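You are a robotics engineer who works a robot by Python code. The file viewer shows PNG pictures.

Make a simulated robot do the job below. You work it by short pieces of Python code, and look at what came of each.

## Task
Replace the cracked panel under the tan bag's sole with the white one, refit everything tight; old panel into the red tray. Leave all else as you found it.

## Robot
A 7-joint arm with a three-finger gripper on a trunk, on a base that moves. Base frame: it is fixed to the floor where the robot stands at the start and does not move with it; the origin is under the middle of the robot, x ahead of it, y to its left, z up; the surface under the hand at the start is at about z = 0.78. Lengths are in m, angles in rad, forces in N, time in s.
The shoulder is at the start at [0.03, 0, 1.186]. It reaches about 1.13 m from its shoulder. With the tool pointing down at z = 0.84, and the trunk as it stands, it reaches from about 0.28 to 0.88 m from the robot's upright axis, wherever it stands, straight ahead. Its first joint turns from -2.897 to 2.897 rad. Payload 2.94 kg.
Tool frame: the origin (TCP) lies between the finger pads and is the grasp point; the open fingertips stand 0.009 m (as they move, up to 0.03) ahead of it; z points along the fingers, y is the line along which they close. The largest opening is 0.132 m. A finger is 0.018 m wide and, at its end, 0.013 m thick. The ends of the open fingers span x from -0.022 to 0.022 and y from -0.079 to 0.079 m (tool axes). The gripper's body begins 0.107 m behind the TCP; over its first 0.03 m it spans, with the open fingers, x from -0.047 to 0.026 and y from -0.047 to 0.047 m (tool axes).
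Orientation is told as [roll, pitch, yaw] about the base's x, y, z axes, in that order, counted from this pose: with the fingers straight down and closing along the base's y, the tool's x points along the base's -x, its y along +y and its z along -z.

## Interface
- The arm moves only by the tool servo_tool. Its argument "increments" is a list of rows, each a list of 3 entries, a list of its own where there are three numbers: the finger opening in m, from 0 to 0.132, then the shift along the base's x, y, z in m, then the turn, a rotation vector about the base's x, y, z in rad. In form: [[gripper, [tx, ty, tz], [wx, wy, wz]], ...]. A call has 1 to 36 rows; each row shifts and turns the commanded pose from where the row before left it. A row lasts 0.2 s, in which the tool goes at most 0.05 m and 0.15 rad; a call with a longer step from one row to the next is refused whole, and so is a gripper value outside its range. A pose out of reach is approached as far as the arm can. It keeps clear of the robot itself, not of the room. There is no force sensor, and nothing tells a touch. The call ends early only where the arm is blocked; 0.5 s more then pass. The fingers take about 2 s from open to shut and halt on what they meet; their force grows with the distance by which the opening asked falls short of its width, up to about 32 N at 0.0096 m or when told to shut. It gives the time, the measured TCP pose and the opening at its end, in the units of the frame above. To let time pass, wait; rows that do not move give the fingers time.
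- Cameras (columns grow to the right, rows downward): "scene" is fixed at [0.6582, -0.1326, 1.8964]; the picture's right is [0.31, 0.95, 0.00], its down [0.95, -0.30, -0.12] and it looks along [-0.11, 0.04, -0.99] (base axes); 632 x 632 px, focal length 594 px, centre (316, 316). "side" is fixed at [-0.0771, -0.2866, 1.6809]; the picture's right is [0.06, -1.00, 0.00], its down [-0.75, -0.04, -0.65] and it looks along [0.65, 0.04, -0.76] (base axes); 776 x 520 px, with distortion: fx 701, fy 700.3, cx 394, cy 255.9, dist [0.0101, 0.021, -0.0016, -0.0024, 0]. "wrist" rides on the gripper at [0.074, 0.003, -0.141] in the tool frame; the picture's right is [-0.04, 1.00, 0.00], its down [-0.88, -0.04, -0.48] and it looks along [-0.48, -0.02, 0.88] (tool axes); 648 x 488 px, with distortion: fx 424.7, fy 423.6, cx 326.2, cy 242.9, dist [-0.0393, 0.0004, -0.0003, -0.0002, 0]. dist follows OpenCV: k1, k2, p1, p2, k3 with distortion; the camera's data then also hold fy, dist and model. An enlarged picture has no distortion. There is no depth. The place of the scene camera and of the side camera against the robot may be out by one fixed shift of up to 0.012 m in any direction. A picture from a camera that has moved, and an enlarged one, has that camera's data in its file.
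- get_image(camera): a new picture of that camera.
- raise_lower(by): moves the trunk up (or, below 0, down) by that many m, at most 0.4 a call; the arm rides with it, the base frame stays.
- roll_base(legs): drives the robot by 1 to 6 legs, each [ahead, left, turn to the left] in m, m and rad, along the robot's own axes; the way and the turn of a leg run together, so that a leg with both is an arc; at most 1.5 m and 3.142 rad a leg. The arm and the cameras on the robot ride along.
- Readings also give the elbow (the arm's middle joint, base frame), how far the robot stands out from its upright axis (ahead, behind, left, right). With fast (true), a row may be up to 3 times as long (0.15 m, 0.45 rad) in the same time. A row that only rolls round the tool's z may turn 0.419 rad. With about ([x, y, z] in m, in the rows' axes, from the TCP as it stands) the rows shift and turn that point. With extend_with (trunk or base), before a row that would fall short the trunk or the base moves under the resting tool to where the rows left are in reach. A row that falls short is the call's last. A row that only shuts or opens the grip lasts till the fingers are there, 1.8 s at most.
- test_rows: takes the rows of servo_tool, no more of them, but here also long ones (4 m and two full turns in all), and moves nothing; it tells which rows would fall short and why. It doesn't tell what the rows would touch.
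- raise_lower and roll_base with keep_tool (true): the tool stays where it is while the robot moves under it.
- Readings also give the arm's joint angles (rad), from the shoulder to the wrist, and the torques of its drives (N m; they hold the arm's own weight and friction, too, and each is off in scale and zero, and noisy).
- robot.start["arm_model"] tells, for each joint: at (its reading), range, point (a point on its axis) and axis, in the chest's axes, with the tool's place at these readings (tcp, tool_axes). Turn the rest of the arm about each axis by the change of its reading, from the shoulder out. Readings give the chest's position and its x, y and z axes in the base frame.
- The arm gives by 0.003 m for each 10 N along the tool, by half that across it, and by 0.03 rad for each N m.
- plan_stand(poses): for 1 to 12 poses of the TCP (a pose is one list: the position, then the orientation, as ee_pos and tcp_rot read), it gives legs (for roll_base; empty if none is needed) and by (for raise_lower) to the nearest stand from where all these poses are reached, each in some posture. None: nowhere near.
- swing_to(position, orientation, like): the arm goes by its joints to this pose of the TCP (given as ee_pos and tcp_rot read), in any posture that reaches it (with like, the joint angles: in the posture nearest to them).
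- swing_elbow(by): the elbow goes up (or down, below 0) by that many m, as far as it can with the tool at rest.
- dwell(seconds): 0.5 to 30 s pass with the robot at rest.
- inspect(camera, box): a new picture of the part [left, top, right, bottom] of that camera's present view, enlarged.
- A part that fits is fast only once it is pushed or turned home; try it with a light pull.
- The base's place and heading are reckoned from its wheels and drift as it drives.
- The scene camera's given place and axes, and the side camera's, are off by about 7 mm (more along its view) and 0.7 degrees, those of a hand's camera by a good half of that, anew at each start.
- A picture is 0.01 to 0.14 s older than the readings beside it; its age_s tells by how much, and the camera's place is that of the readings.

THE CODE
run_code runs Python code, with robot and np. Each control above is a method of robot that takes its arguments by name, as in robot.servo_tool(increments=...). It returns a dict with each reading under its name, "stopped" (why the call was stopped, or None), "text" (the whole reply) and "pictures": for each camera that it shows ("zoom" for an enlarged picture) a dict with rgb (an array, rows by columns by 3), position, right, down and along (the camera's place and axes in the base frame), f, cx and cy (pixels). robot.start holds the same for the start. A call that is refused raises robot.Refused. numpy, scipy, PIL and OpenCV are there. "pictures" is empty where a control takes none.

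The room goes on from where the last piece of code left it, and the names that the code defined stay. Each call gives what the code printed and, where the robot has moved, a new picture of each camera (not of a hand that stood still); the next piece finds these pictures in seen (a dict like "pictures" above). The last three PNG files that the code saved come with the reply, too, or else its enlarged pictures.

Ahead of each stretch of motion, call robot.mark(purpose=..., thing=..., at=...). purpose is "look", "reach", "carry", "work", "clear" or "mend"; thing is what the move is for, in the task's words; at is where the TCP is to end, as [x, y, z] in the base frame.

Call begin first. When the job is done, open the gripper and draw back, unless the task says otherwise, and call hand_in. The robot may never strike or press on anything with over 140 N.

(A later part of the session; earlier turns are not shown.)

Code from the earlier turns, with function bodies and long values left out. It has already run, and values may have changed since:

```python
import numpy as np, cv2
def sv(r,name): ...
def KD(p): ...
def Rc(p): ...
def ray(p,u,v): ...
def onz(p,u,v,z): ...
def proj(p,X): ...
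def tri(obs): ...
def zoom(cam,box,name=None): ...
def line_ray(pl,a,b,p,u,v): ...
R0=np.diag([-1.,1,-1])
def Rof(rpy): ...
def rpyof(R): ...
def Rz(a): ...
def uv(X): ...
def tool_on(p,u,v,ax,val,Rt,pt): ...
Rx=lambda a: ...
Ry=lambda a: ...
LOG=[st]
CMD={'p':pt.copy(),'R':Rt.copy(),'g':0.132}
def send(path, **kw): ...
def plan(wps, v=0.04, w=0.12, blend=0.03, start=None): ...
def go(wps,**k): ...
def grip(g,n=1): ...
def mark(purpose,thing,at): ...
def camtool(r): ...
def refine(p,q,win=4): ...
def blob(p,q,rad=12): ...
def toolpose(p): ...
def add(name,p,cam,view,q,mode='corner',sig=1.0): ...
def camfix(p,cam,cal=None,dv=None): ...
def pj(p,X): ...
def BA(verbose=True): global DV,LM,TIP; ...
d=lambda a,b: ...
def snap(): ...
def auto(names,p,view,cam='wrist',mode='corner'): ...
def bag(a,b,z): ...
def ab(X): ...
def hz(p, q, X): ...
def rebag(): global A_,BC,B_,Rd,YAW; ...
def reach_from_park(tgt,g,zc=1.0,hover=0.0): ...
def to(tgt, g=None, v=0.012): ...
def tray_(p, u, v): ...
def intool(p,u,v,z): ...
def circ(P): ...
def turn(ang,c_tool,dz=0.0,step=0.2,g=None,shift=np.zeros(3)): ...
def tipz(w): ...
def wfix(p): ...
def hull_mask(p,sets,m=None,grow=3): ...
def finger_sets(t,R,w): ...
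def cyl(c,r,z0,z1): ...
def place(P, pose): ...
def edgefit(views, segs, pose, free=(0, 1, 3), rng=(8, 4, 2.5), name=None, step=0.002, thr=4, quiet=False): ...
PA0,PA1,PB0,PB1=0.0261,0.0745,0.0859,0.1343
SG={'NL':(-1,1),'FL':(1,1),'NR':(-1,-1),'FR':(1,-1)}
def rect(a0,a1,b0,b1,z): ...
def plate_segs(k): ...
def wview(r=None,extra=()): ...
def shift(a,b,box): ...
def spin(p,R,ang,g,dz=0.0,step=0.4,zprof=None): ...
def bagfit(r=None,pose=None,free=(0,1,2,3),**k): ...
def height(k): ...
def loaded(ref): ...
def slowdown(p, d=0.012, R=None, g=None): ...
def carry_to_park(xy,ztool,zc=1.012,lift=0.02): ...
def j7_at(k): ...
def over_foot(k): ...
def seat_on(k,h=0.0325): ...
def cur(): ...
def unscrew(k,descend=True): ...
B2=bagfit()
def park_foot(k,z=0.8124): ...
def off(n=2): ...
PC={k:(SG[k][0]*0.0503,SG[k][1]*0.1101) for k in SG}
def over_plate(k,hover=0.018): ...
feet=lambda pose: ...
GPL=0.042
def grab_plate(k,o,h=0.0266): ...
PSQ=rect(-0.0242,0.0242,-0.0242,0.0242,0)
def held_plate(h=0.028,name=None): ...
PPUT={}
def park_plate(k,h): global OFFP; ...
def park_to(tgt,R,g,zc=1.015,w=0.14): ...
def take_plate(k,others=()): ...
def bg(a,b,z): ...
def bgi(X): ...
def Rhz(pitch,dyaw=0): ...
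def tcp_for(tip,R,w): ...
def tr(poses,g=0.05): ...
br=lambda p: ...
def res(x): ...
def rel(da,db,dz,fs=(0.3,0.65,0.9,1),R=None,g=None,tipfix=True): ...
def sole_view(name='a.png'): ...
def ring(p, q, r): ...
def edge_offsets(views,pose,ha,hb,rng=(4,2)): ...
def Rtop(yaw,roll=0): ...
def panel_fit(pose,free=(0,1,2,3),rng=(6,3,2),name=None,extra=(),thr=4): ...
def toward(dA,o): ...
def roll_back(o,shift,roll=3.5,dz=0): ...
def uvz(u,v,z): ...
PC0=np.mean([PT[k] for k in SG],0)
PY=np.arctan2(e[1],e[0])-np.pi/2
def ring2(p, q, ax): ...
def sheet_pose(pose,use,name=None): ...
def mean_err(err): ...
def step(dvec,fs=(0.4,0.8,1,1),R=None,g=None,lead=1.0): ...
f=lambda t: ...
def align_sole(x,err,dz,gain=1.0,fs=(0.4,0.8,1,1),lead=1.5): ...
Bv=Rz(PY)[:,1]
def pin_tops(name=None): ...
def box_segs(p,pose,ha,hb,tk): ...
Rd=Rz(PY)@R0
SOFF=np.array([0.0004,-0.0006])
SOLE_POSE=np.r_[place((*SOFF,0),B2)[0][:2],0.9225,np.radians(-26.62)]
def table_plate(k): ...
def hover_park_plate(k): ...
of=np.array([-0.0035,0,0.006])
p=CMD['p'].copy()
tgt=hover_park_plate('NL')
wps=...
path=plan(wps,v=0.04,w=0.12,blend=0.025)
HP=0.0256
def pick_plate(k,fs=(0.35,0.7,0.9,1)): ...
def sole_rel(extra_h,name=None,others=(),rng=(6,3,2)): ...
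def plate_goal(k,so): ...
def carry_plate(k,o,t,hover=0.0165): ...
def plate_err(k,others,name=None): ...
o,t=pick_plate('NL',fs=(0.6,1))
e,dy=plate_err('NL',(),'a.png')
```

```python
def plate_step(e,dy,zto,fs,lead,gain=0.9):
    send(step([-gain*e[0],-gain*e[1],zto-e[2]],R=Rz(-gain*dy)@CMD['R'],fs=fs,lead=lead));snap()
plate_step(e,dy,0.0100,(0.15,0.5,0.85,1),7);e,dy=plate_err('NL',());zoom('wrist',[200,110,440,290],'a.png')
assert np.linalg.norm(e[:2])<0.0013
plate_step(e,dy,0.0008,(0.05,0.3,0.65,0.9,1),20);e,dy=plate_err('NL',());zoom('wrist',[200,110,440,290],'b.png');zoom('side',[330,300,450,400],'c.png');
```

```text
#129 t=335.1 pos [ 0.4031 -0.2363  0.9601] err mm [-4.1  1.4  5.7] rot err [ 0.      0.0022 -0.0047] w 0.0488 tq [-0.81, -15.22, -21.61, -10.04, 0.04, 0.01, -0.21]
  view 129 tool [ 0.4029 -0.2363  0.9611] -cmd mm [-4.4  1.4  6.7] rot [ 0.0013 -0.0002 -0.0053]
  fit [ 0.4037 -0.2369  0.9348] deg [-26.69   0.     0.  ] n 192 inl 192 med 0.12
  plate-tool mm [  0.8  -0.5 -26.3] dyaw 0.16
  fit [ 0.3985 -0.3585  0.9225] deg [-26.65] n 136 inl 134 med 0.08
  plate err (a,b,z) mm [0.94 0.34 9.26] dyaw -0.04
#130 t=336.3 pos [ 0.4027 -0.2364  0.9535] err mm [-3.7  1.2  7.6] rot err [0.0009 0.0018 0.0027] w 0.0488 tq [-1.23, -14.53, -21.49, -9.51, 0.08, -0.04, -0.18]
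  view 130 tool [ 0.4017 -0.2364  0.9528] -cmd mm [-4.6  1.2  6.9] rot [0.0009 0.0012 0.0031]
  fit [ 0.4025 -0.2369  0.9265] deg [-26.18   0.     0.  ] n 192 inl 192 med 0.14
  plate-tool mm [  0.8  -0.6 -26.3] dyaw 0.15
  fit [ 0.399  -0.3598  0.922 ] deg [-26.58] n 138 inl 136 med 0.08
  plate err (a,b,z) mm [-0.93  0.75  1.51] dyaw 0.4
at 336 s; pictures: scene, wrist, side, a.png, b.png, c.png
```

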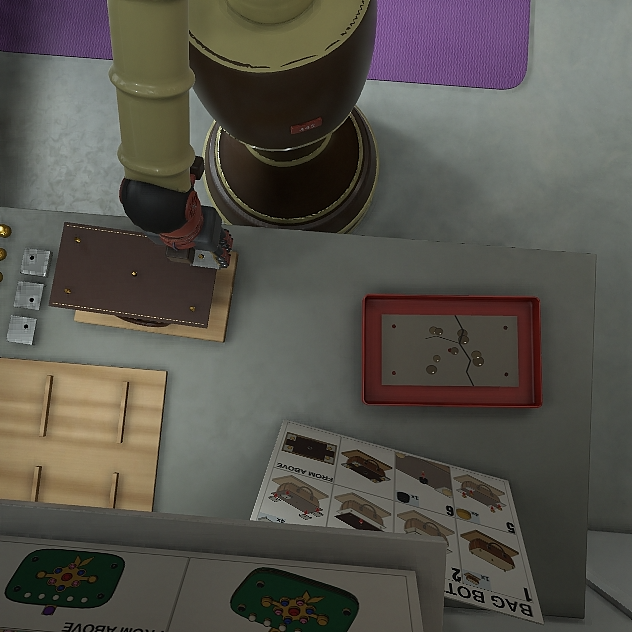

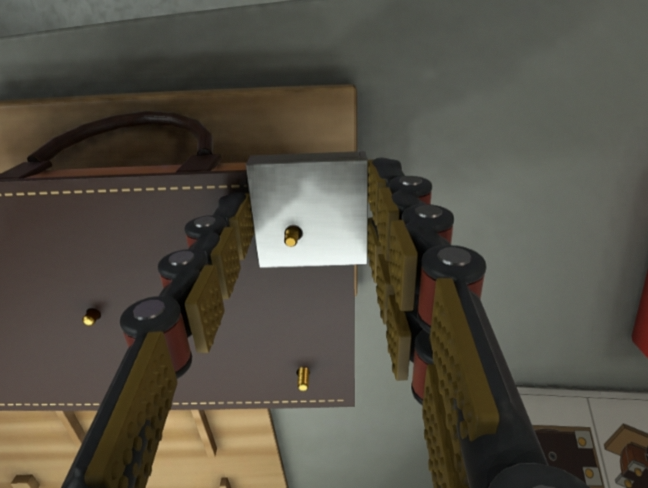

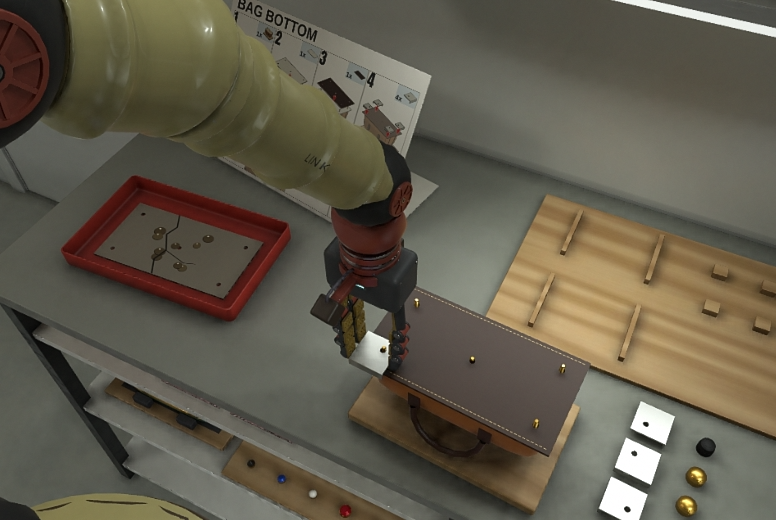

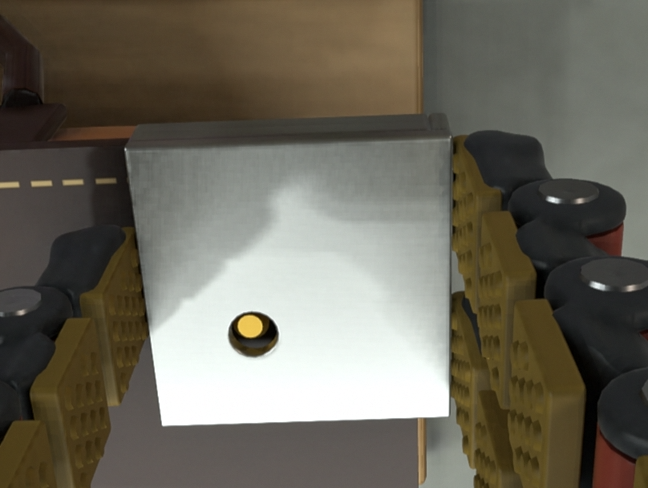

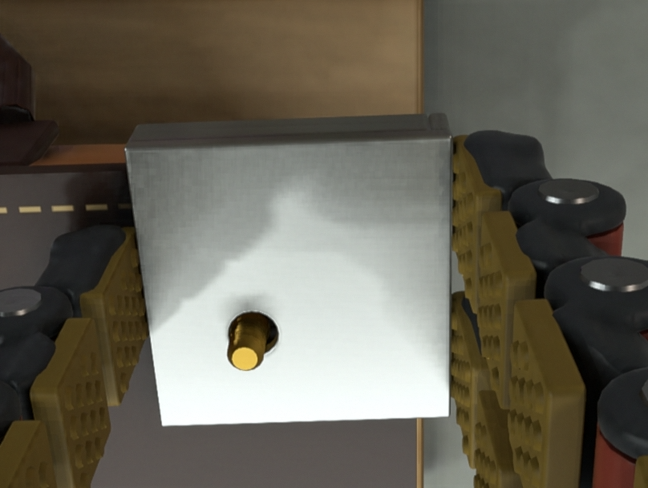

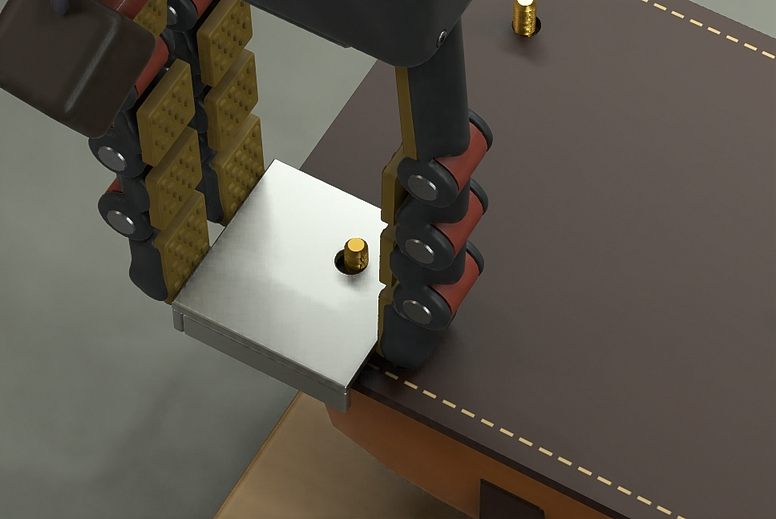

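```python
def release_plate(k,e,others):
    sg=np.array(SG[k]);inward=Rz(PY)@np.r_[-0.0003*sg,0]
    p=CMD['p']+np.clip((-e*[1,1,0]+inward)*0.7,-0.001,0.001)
    mark('clear','corner plate',cur()+[0,0,0.05])
    send([(p,CMD['R'],GPL),(p,CMD['R'],0.058)]);snap();e,dy=plate_err(k,others)
    zoom('wrist',[200,110,440,290],'a.png');return e
def bag_to_park(tgt,g,R=None,zc=1.005):
    of=off()+[0.0005,0,0];p=CMD['p'].copy();R=Rd if R is None else R;t=tgt-of;u=(p-t)*[1,1,0];u/=np.linalg.norm(u);z=zc-of[2]
    wps=[(np.r_[p[:2],z],None,g),(np.r_[(t+0.05*u)[:2],z],R,g),(np.r_[(t+0.012*u)[:2],z-0.03],R,g),(t+[0,0,0.06],R,g),(t,R,g)]
    path=plan(wps,v=0.042,blend=0.02);send(path);snap()
def fetch_plate(k,others):
    tgt=hover_park_plate(k);mark('reach','corner plate',tgt-[0,0,0.016]);bag_to_park(tgt,0.06)
    o,t=pick_plate(k);carry_plate(k,o,t);e,dy=plate_err(k,others,'c.png');return e,dy
e=release_plate('NL',e,())
assert abs(e[2])<0.0012
e,dy=fetch_plate('FL',('NL',));zoom('wrist',[200,110,440,290],'b.png');
```

```text
#131 t=337.2 pos [ 0.4024 -0.2362  0.9522] err mm [-4.4  2.4  6.3] rot err [0.0018 0.0036 0.0027] w 0.058 tq [-0.3, -14.65, -21.47, -9.54, 0.19, -0.02, -0.23]
  view 131 tool [ 0.4024 -0.2378  0.9523] -cmd mm [-4.4  0.8  6.4] rot [0.0012 0.0028 0.0021]
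  fit [ 0.4031 -0.2383  0.9247] deg [-26.47   0.     0.  ] n 192 inl 192 med 0.1
  plate-tool mm [  0.7  -0.5 -27.5] dyaw -0.08
  fit [ 0.3986 -0.3598  0.9219] deg [-26.71] n 137 inl 131 med 0.08
  plate err (a,b,z) mm [ 0.19 -0.16 -0.2 ] dyaw 0.24
#132 t=340.4 pos [ 0.2832 -0.562   0.8326] err mm [-3.4  0.7  4.8] rot err [ 0.0018 -0.0031  0.0051] w 0.06 tq [-0.6, -27.69, -22.81, -9.1, -0.1, 0.09, -0.17]
  view 132 tool [ 0.2848 -0.5627  0.8335] -cmd mm [-1.8  0.   5.7] rot [ 0.0028 -0.0032  0.0035]
  fit [ 0.2835 -0.5619  0.792 ] deg [-26.9] n 192 inl 192 med 0.16
  rel [ -1.3   0.8 -41.5]
#133 t=341.8 pos [ 0.2823 -0.5618  0.8179] err mm [-3.   0.1  6. ] rot err [ 0.0018 -0.0031 -0.001 ] w 0.0573 tq [-0.77, -28.03, -22.92, -9.38, -0.02, 0.02, -0.15]
  view 133 tool [ 0.2817 -0.562   0.8183] -cmd mm [-3.5 -0.1  6.4] rot [ 0.0024 -0.0008  0.0004]
  fit [ 0.2822 -0.5618  0.7915] deg [-26.79] n 192 inl 192 med 0.11
  h 0.026733023265043232
#134 t=342.8 pos [ 0.2825 -0.562   0.818 ] err mm [-2.8 -0.1  6.1] rot err [ 0.0027 -0.0014 -0.0011] w 0.0488 tq [-0.93, -27.81, -23.46, -9.59, 0.02, 0.04, -0.17]
  view 134 tool [ 0.282  -0.5623  0.8184] -cmd mm [-3.3 -0.4  6.4] rot [0.0033 0.0004 0.0006]
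  fit [ 0.282  -0.5623  0.7916] deg [-27.   0.   0.] n 192 inl 192 med 0.11
  plate-tool mm [  0.    0.  -26.8] dyaw 0.06
#135 t=346.5 pos [ 0.4948 -0.2831  0.9676] err mm [-1.8 -0.1  6.2] rot err [-0.0031  0.0005  0.0023] w 0.0488 tq [-0.91, -20.5, -23.37, -10.99, -0.05, 0.15, -0.18]
  view 135 tool [ 0.4942 -0.2819  0.9677] -cmd mm [-2.4  1.2  6.3] rot [-0.001  -0.0009  0.0019]
  fit [ 0.4942 -0.282   0.9409] deg [-26.5   0.    0. ] n 192 inl 192 med 0.09
  plate-tool mm [  0.   -0.1 -26.8] dyaw 0.1
  fit [ 0.3716 -0.3487  0.9771] deg [-26.68] n 55 inl 55 med 0.05
  plate err (a,b,z) mm [ 29.07   3.85 -39.27] dyaw 0.18
at 346 s; pictures: scene, wrist, side, a.png, c.png, b.png
```

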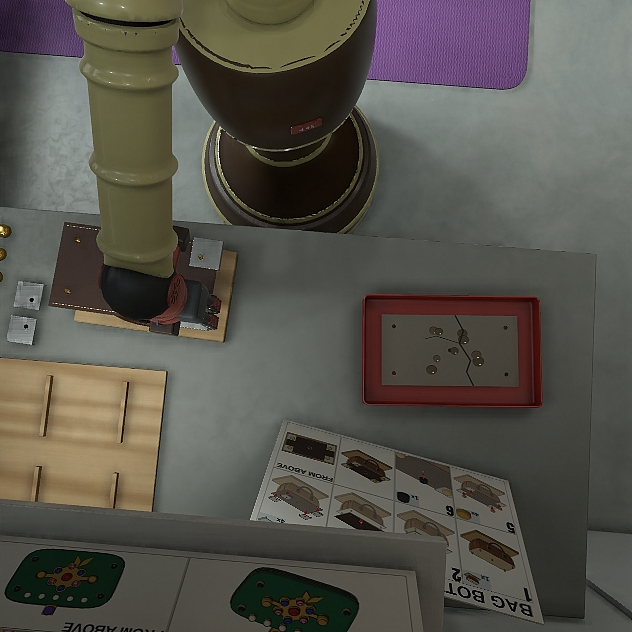

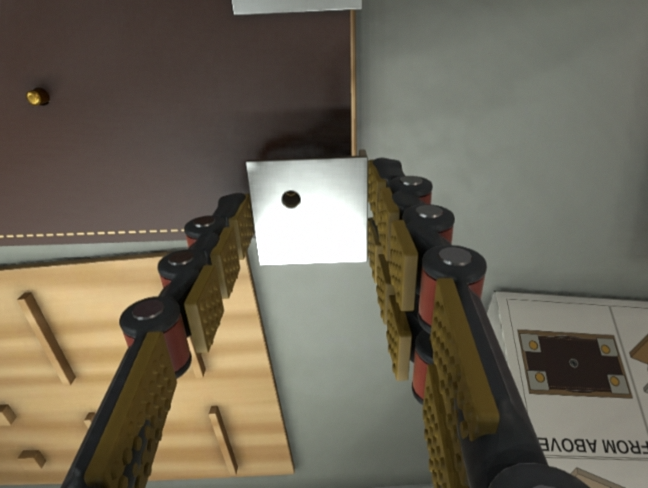

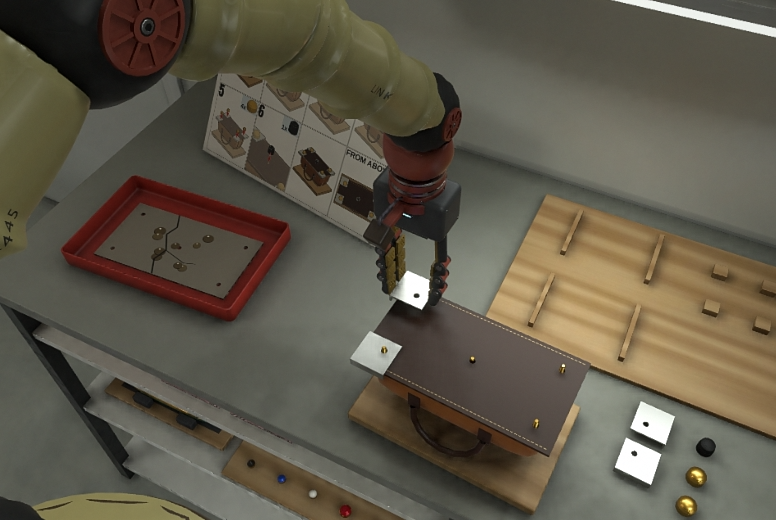

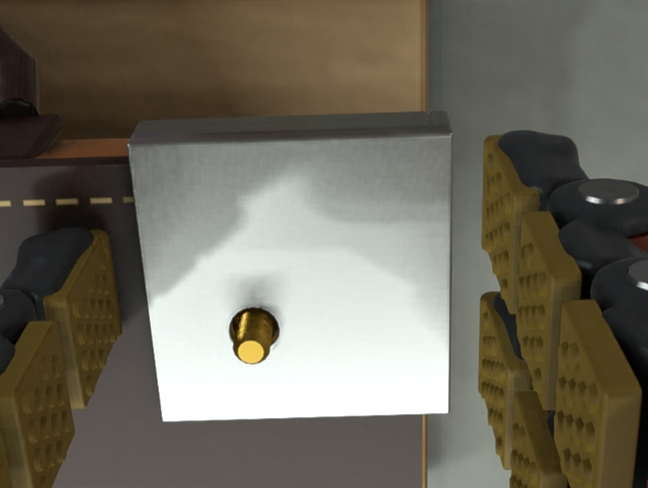

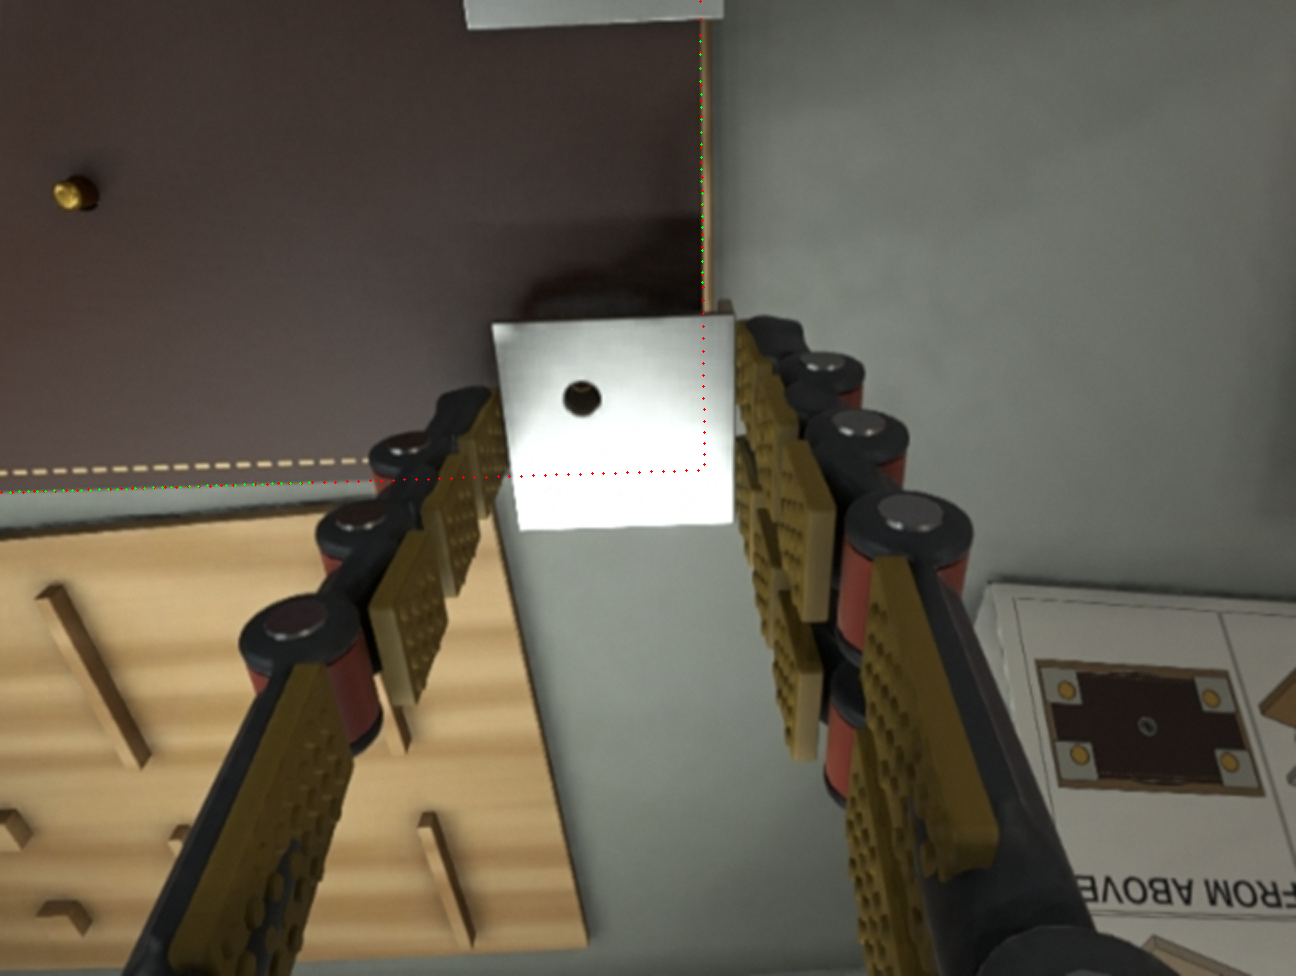

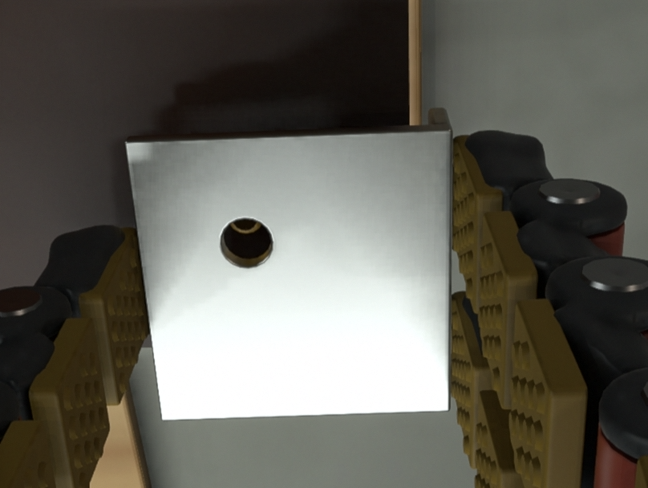

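```python
import inspect as _i
ZS=0.9222
def sole_rel(extra_h,name=None,others=(),rng=(6,3,2),free=(0,1,3)):
    t,R=LOG[-1]['tp'];c=t+R@[0,0,extra_h];p=wfix(LOG[-1]['pictures']['wrist'])
    ex=[[c+R@np.array([x,y,z]) for x in (-.0265,.0265) for y in (-.0265,.0265) for z in (0,.012)]]
    for k in others: ex.append(list(place([(SG[k][0]*a,SG[k][1]*b,z) for a in (PA0-.002,PA1+.003) for b in (PB0-.002,PB1+.003) for z in (0,-0.012)],B2)))
    s0=np.array(SOLE_POSE,float);s0[2]=ZS
    return edgefit([wview(None,ex)],box_segs(p,s0,0.0710,0.1308,0.004),s0,free=free,rng=rng,name=name)
snap()
e,dy=plate_err('FL',('NL',),'c.png')
zoom('wrist',[200,110,440,290],'a.png');print(e,dy)
```

```text
view 135 tool [ 0.4942 -0.2819  0.9677] -cmd mm [-2.4  1.2  6.3] rot [-0.001  -0.0009  0.0019]
  fit [ 0.4942 -0.282   0.9409] deg [-26.5   0.    0. ] n 192 inl 192 med 0.1
  plate-tool mm [ -0.   -0.1 -26.8] dyaw 0.1
  fit [ 0.3985 -0.3592  0.9222] deg [-26.67] n 63 inl 63 med 0.04
  plate err (a,b,z) mm [ 0.33  1.19 15.74] dyaw 0.17
[0.0008 0.0009 0.0157] 0.002983550230176213
at 346 s; pictures: c.png, a.png
```

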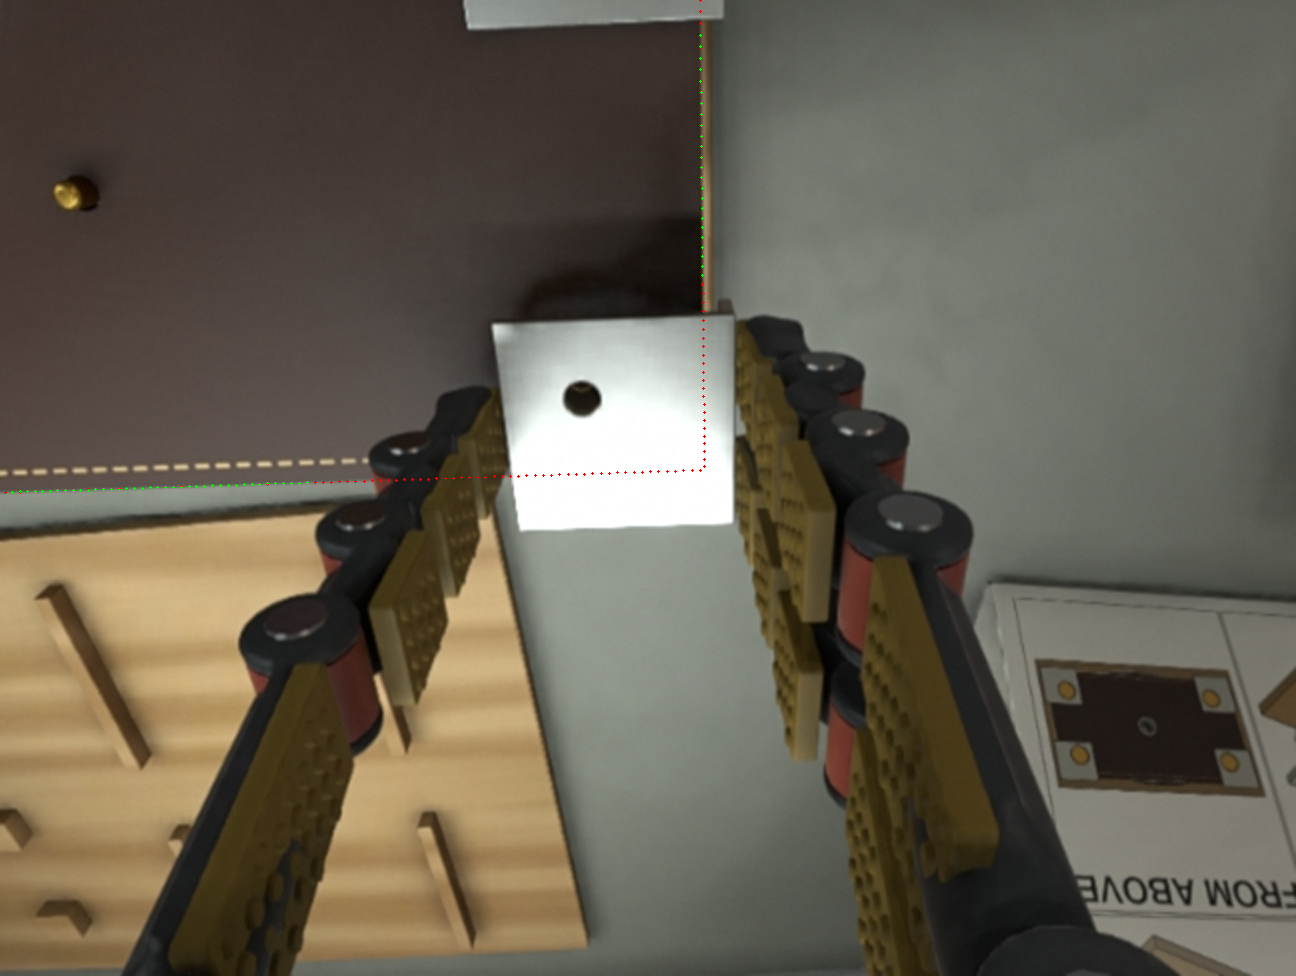

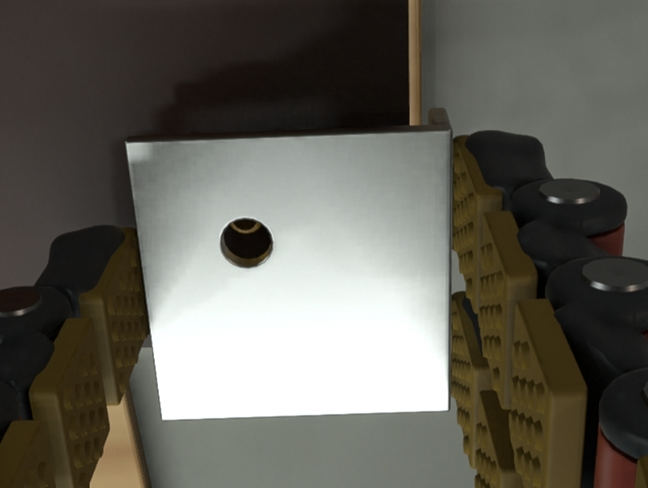

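```python
plate_step(e,dy,0.0100,(0.15,0.5,0.85,1),7)
e,dy=plate_err('FL',('NL',))
zoom('wrist',[200,110,440,290],'a.png')
```

```text
#136 t=347.7 pos [ 0.4923 -0.2835  0.9623] err mm [-3.6  0.3  6.7] rot err [-0.0022  0.0022  0.005 ] w 0.0488 tq [0.01, -20.93, -23.28, -11.03, 0.02, 0.1, -0.18]
  view 136 tool [ 0.4919 -0.2831  0.9621] -cmd mm [-4.   0.8  6.5] rot [-0.0011 -0.      0.0061]
  fit [ 0.4918 -0.2832  0.9354] deg [-26.4   0.    0. ] n 192 inl 192 med 0.09
  plate-tool mm [ -0.   -0.1 -26.8] dyaw 0.13
  fit [ 0.3981 -0.3595  0.9222] deg [-26.57] n 58 inl 58 med 0.07
  plate err (a,b,z) mm [-0.83 -0.65 10.15] dyaw 0.18
at 348 s; pictures: scene, wrist, side, a.png
```

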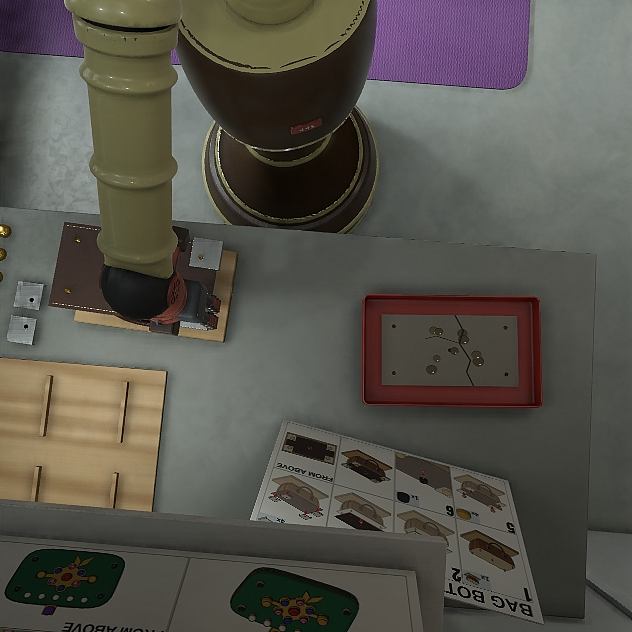

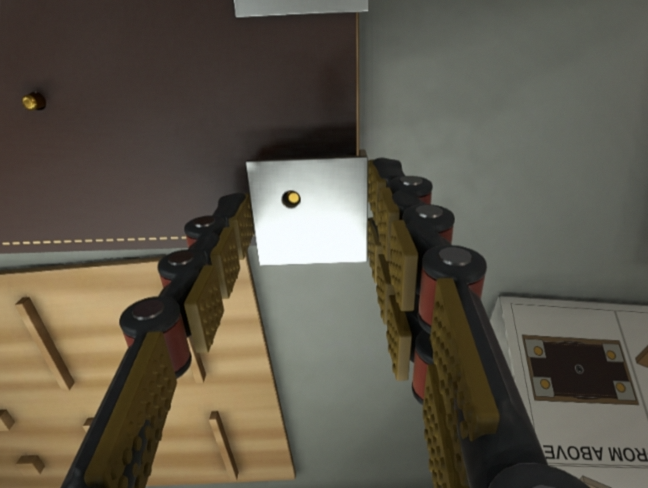

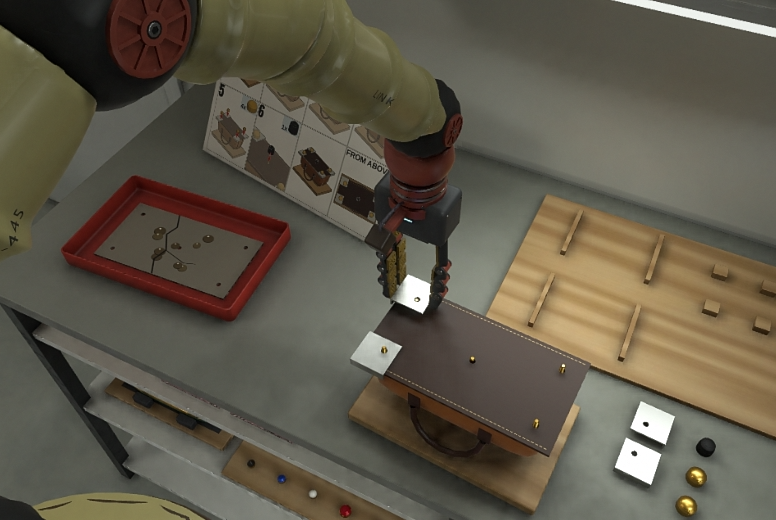

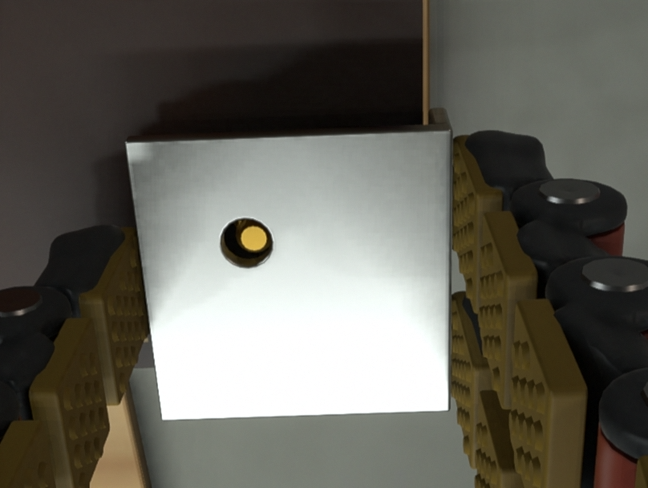

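```python
plate_step(e,dy,0.0008,(0.05,0.3,0.65,0.9,1),20)
e,dy=plate_err('FL',('NL',))
zoom('wrist',[200,110,440,290],'a.png')
```

```text
#137 t=349.0 pos [ 0.4913 -0.2831  0.9536] err mm [-5.5  0.6  7.3] rot err [-0.0009  0.0005 -0.0023] w 0.0488 tq [-1.44, -20.05, -22.29, -10.19, 0.3, -0.08, -0.3]
  view 137 tool [ 0.4923 -0.283   0.9524] -cmd mm [-4.5  0.7  6.1] rot [-0.      0.0023 -0.0023]
  fit [ 0.4922 -0.2831  0.9255] deg [-27.06   0.     0.  ] n 192 inl 192 med 0.08
  plate-tool mm [ -0.1  -0.1 -26.8] dyaw 0.11
  fit [ 0.3983 -0.3592  0.9222] deg [-26.53] n 53 inl 53 med 0.08
  plate err (a,b,z) mm [-0.53 -0.64  0.32] dyaw -0.52
at 349 s; pictures: scene, wrist, side, a.png
```

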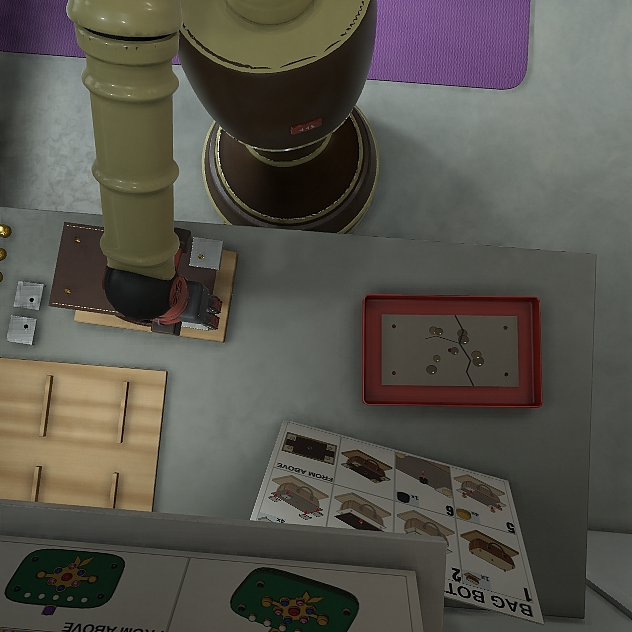

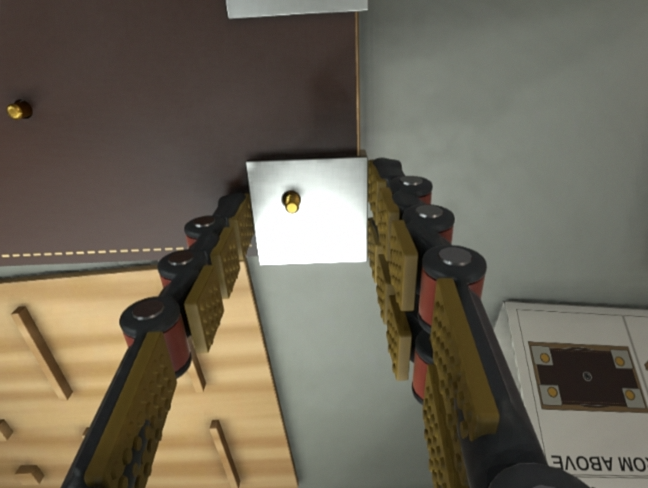

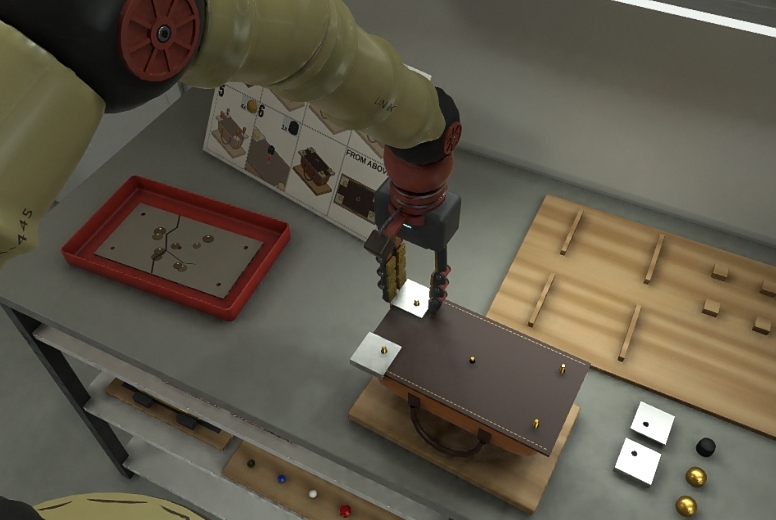

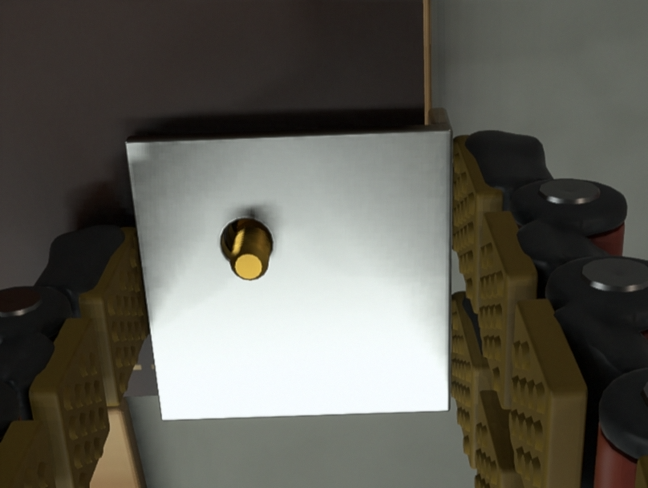

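```python
e=release_plate('FL',e,('NL',))
```

```text
#138 t=349.9 pos [ 0.493  -0.2819  0.9518] err mm [-4.1  1.6  5.5] rot err [-0.0031  0.0027 -0.0013] w 0.0584 tq [0.0, -21.26, -22.16, -10.07, 0.06, -0.12, -0.28]
  view 138 tool [ 0.4935 -0.2824  0.9507] -cmd mm [-3.5  1.1  4.4] rot [-0.0021  0.0032 -0.002 ]
  fit [ 0.4932 -0.283   0.9234] deg [-27.25   0.     0.  ] n 192 inl 192 med 0.1
  plate-tool mm [ -0.4  -0.6 -27.3] dyaw -0.11
  fit [ 0.3983 -0.3592  0.9222] deg [-26.55] n 51 inl 51 med 0.09
  plate err (a,b,z) mm [ 0.25 -0.15 -1.8 ] dyaw -0.7
at 350 s; pictures: scene, wrist, side, a.png
```

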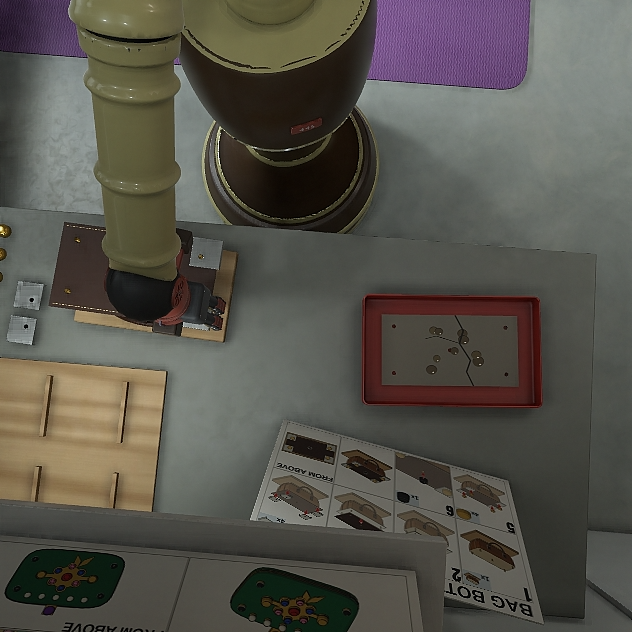

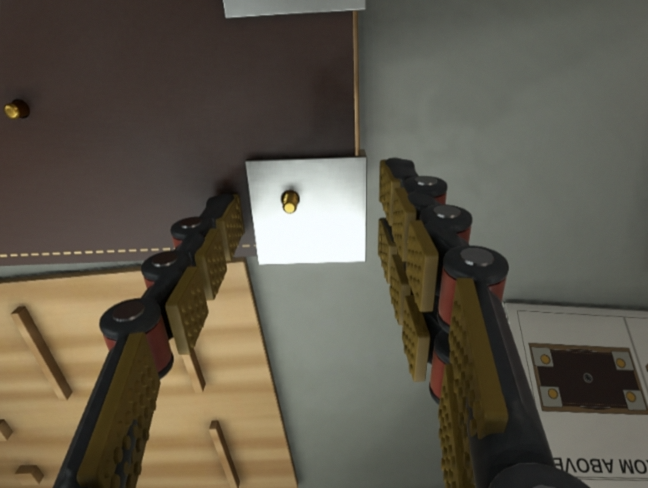

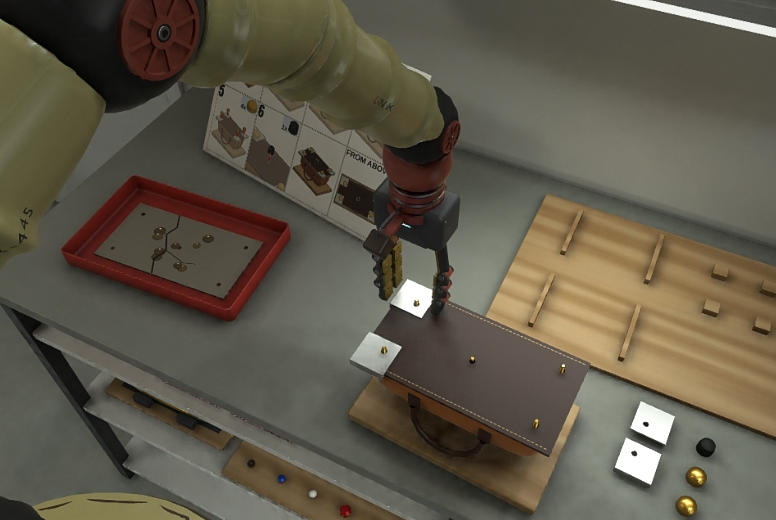

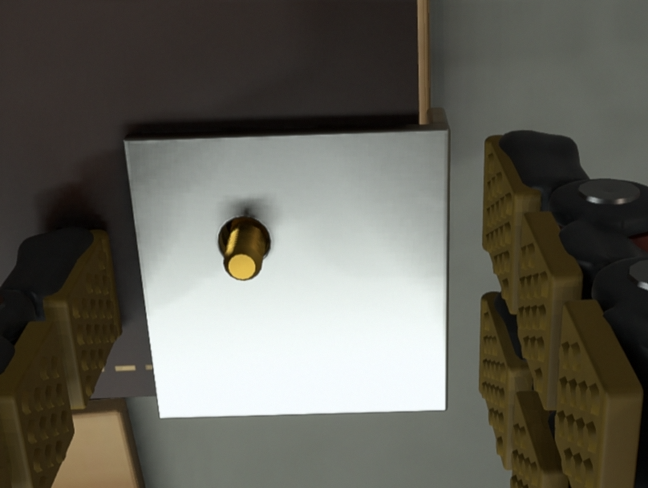

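```python
def plate_err(k,others,name=None):
    o,t=held_plate(HP);so=sole_rel(t[2]-o[2],name,others,free=(0,1,2,3) if k[0]=='N' else (0,1,3));e=o[:3]-plate_goal(k,so)
    print('  plate err (a,b,z) mm',np.round(Rz(-PY)@e*1e3,2),'dyaw',round(np.degrees(o[3]-so[3]),2));return e,o[3]-so[3]
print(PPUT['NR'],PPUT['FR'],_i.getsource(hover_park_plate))
k='NR';others=('NL','FL')
tgt=hover_park_plate(k);mark('reach','corner plate',tgt-[0,0,0.016]);bag_to_park(tgt,0.06)
o=table_plate(k)
```

```text
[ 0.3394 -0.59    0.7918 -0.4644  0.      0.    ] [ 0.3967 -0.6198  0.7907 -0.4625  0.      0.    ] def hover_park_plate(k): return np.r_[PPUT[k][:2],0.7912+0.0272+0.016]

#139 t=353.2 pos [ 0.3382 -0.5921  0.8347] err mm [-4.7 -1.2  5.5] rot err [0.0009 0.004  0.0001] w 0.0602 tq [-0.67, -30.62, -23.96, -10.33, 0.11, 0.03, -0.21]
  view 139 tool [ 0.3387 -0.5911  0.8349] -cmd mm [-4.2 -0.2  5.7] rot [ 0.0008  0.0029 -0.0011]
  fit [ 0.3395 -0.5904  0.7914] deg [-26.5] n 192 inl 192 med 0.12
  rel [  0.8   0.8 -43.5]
at 353 s; pictures: scene, wrist, side
```

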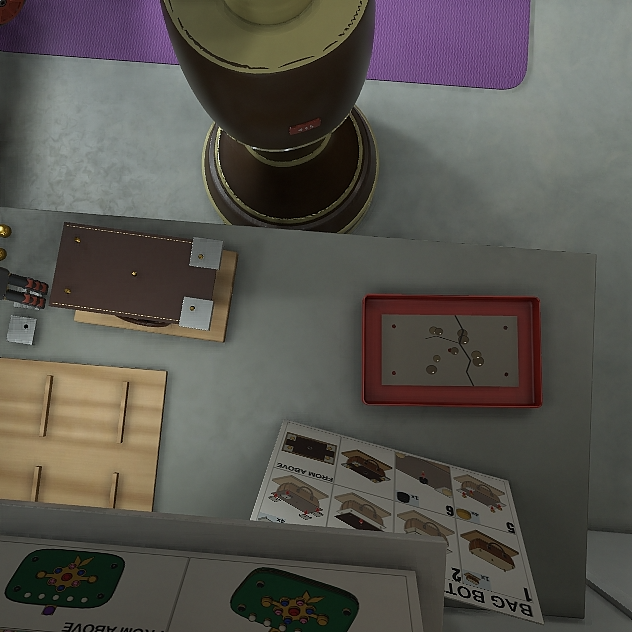

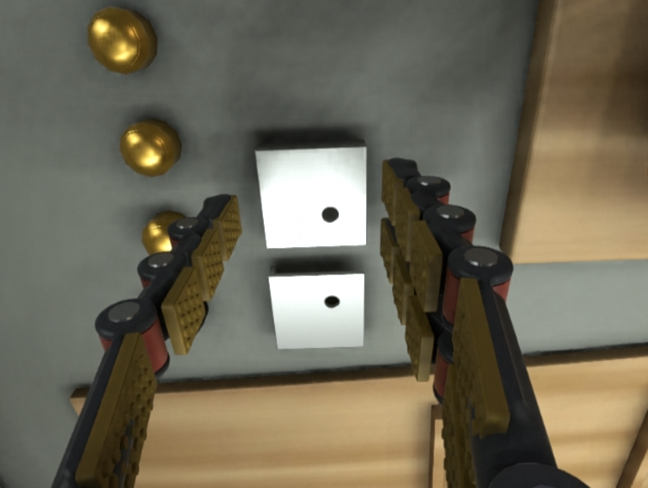

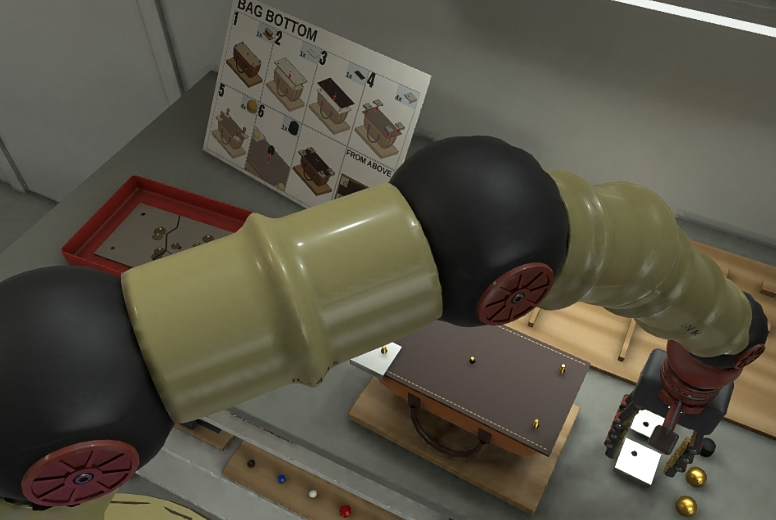

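```python
o,t=pick_plate(k)
zoom('wrist',[200,110,440,290],'a.png');print(o,t)
```

```text
fit [ 0.3395 -0.5904  0.7914] deg [-26.5] n 192 inl 192 med 0.12
  rel [  0.8   0.8 -43.5]
#140 t=354.6 pos [ 0.3391 -0.589   0.8172] err mm [-4.6  1.2  5.9] rot err [-0.0004 -0.0031 -0.0047] w 0.0572 tq [-0.28, -30.72, -23.87, -9.79, 0.04, 0.08, -0.15]
  view 140 tool [ 0.3383 -0.5893  0.817 ] -cmd mm [-5.4  0.8  5.7] rot [ 0.0004 -0.0048 -0.0043]
  fit [ 0.3389 -0.5897  0.7907] deg [-26.6] n 192 inl 192 med 0.14
  h 0.02627677043848531
#141 t=356.1 pos [ 0.3394 -0.5893  0.8175] err mm [-4.3  0.9  6.2] rot err [-0.0054  0.0004 -0.0037] w 0.0491 tq [-0.61, -30.4, -23.64, -10.18, 0.07, 0.03, -0.21]
  view 141 tool [ 0.3386 -0.589   0.8183] -cmd mm [-5.1  1.2  7. ] rot [-0.003   0.0032 -0.0049]
  fit [ 0.3391 -0.5893  0.7918] deg [-26.56   0.     0.  ] n 192 inl 192 med 0.11
  plate-tool mm [  0.5  -0.3 -26.5] dyaw 0.16
[ 0.3391 -0.5893  0.7918 -0.4635  0.      0.    ] [ 0.3386 -0.589   0.8183]
at 356 s; pictures: scene, wrist, side, a.png
```

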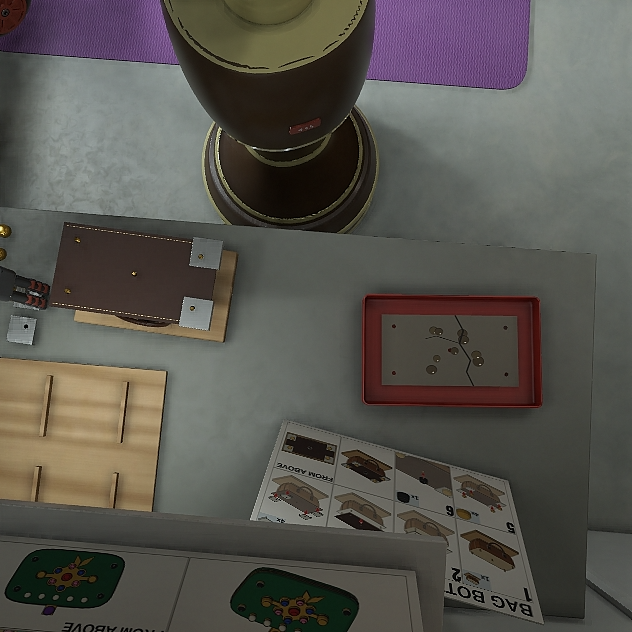

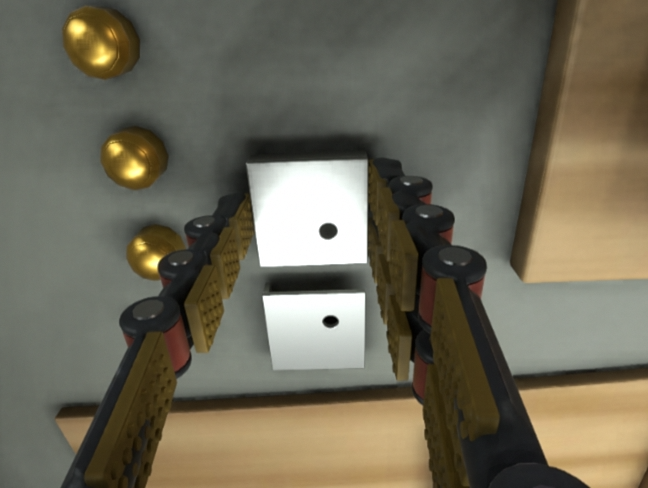

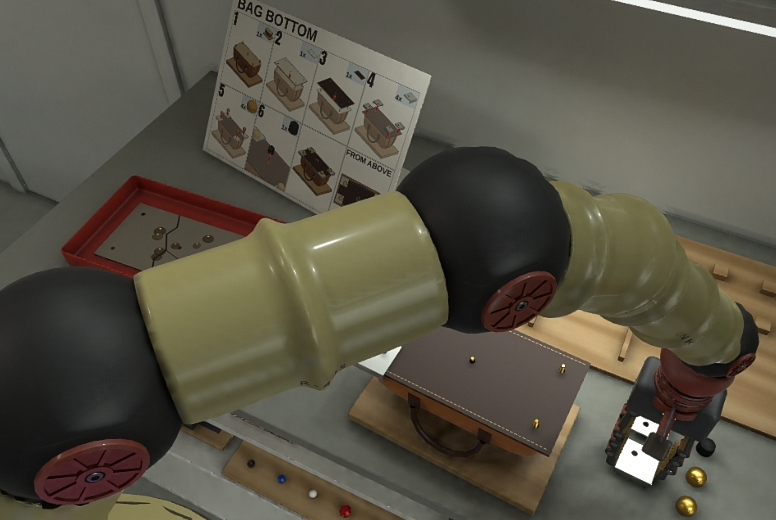

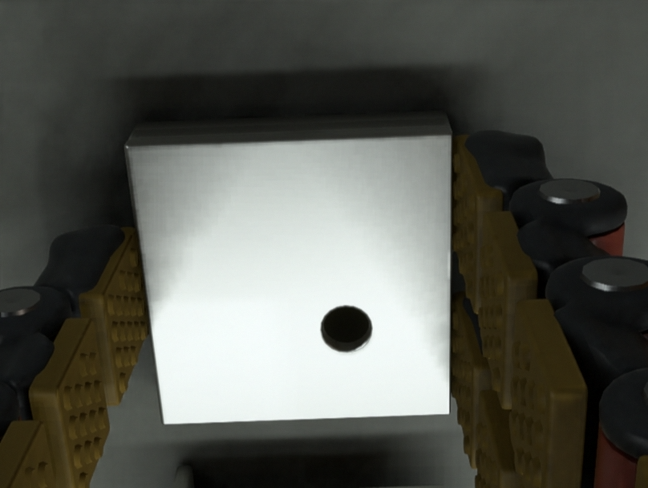

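```python
carry_plate(k,o,t);e,dy=plate_err(k,others,'c.png')
zoom('wrist',[200,110,440,290],'a.png');
```

```text
#142 t=358.8 pos [ 0.303  -0.4346  0.967 ] err mm [-5.3  1.5  5.9] rot err [-0.0063 -0.0013 -0.0025] w 0.0491 tq [-1.13, -18.73, -22.5, -10.94, 0.01, 0.08, -0.15]
  view 142 tool [ 0.3029 -0.4317  0.967 ] -cmd mm [-5.4  4.4  5.8] rot [-0.0043  0.0016 -0.0021]
  fit [ 0.3038 -0.4323  0.94  ] deg [-26.31   0.     0.  ] n 192 inl 181 med 0.11
  plate-tool mm [  0.9  -0.5 -26.9] dyaw 0.31
  fit [ 0.3988 -0.3586  0.9211] deg [-26.5] n 125 inl 124 med 0.08
  plate err (a,b,z) mm [-1.36  1.91 15.96] dyaw 0.19
at 359 s; pictures: scene, wrist, side, c.png, a.png
```

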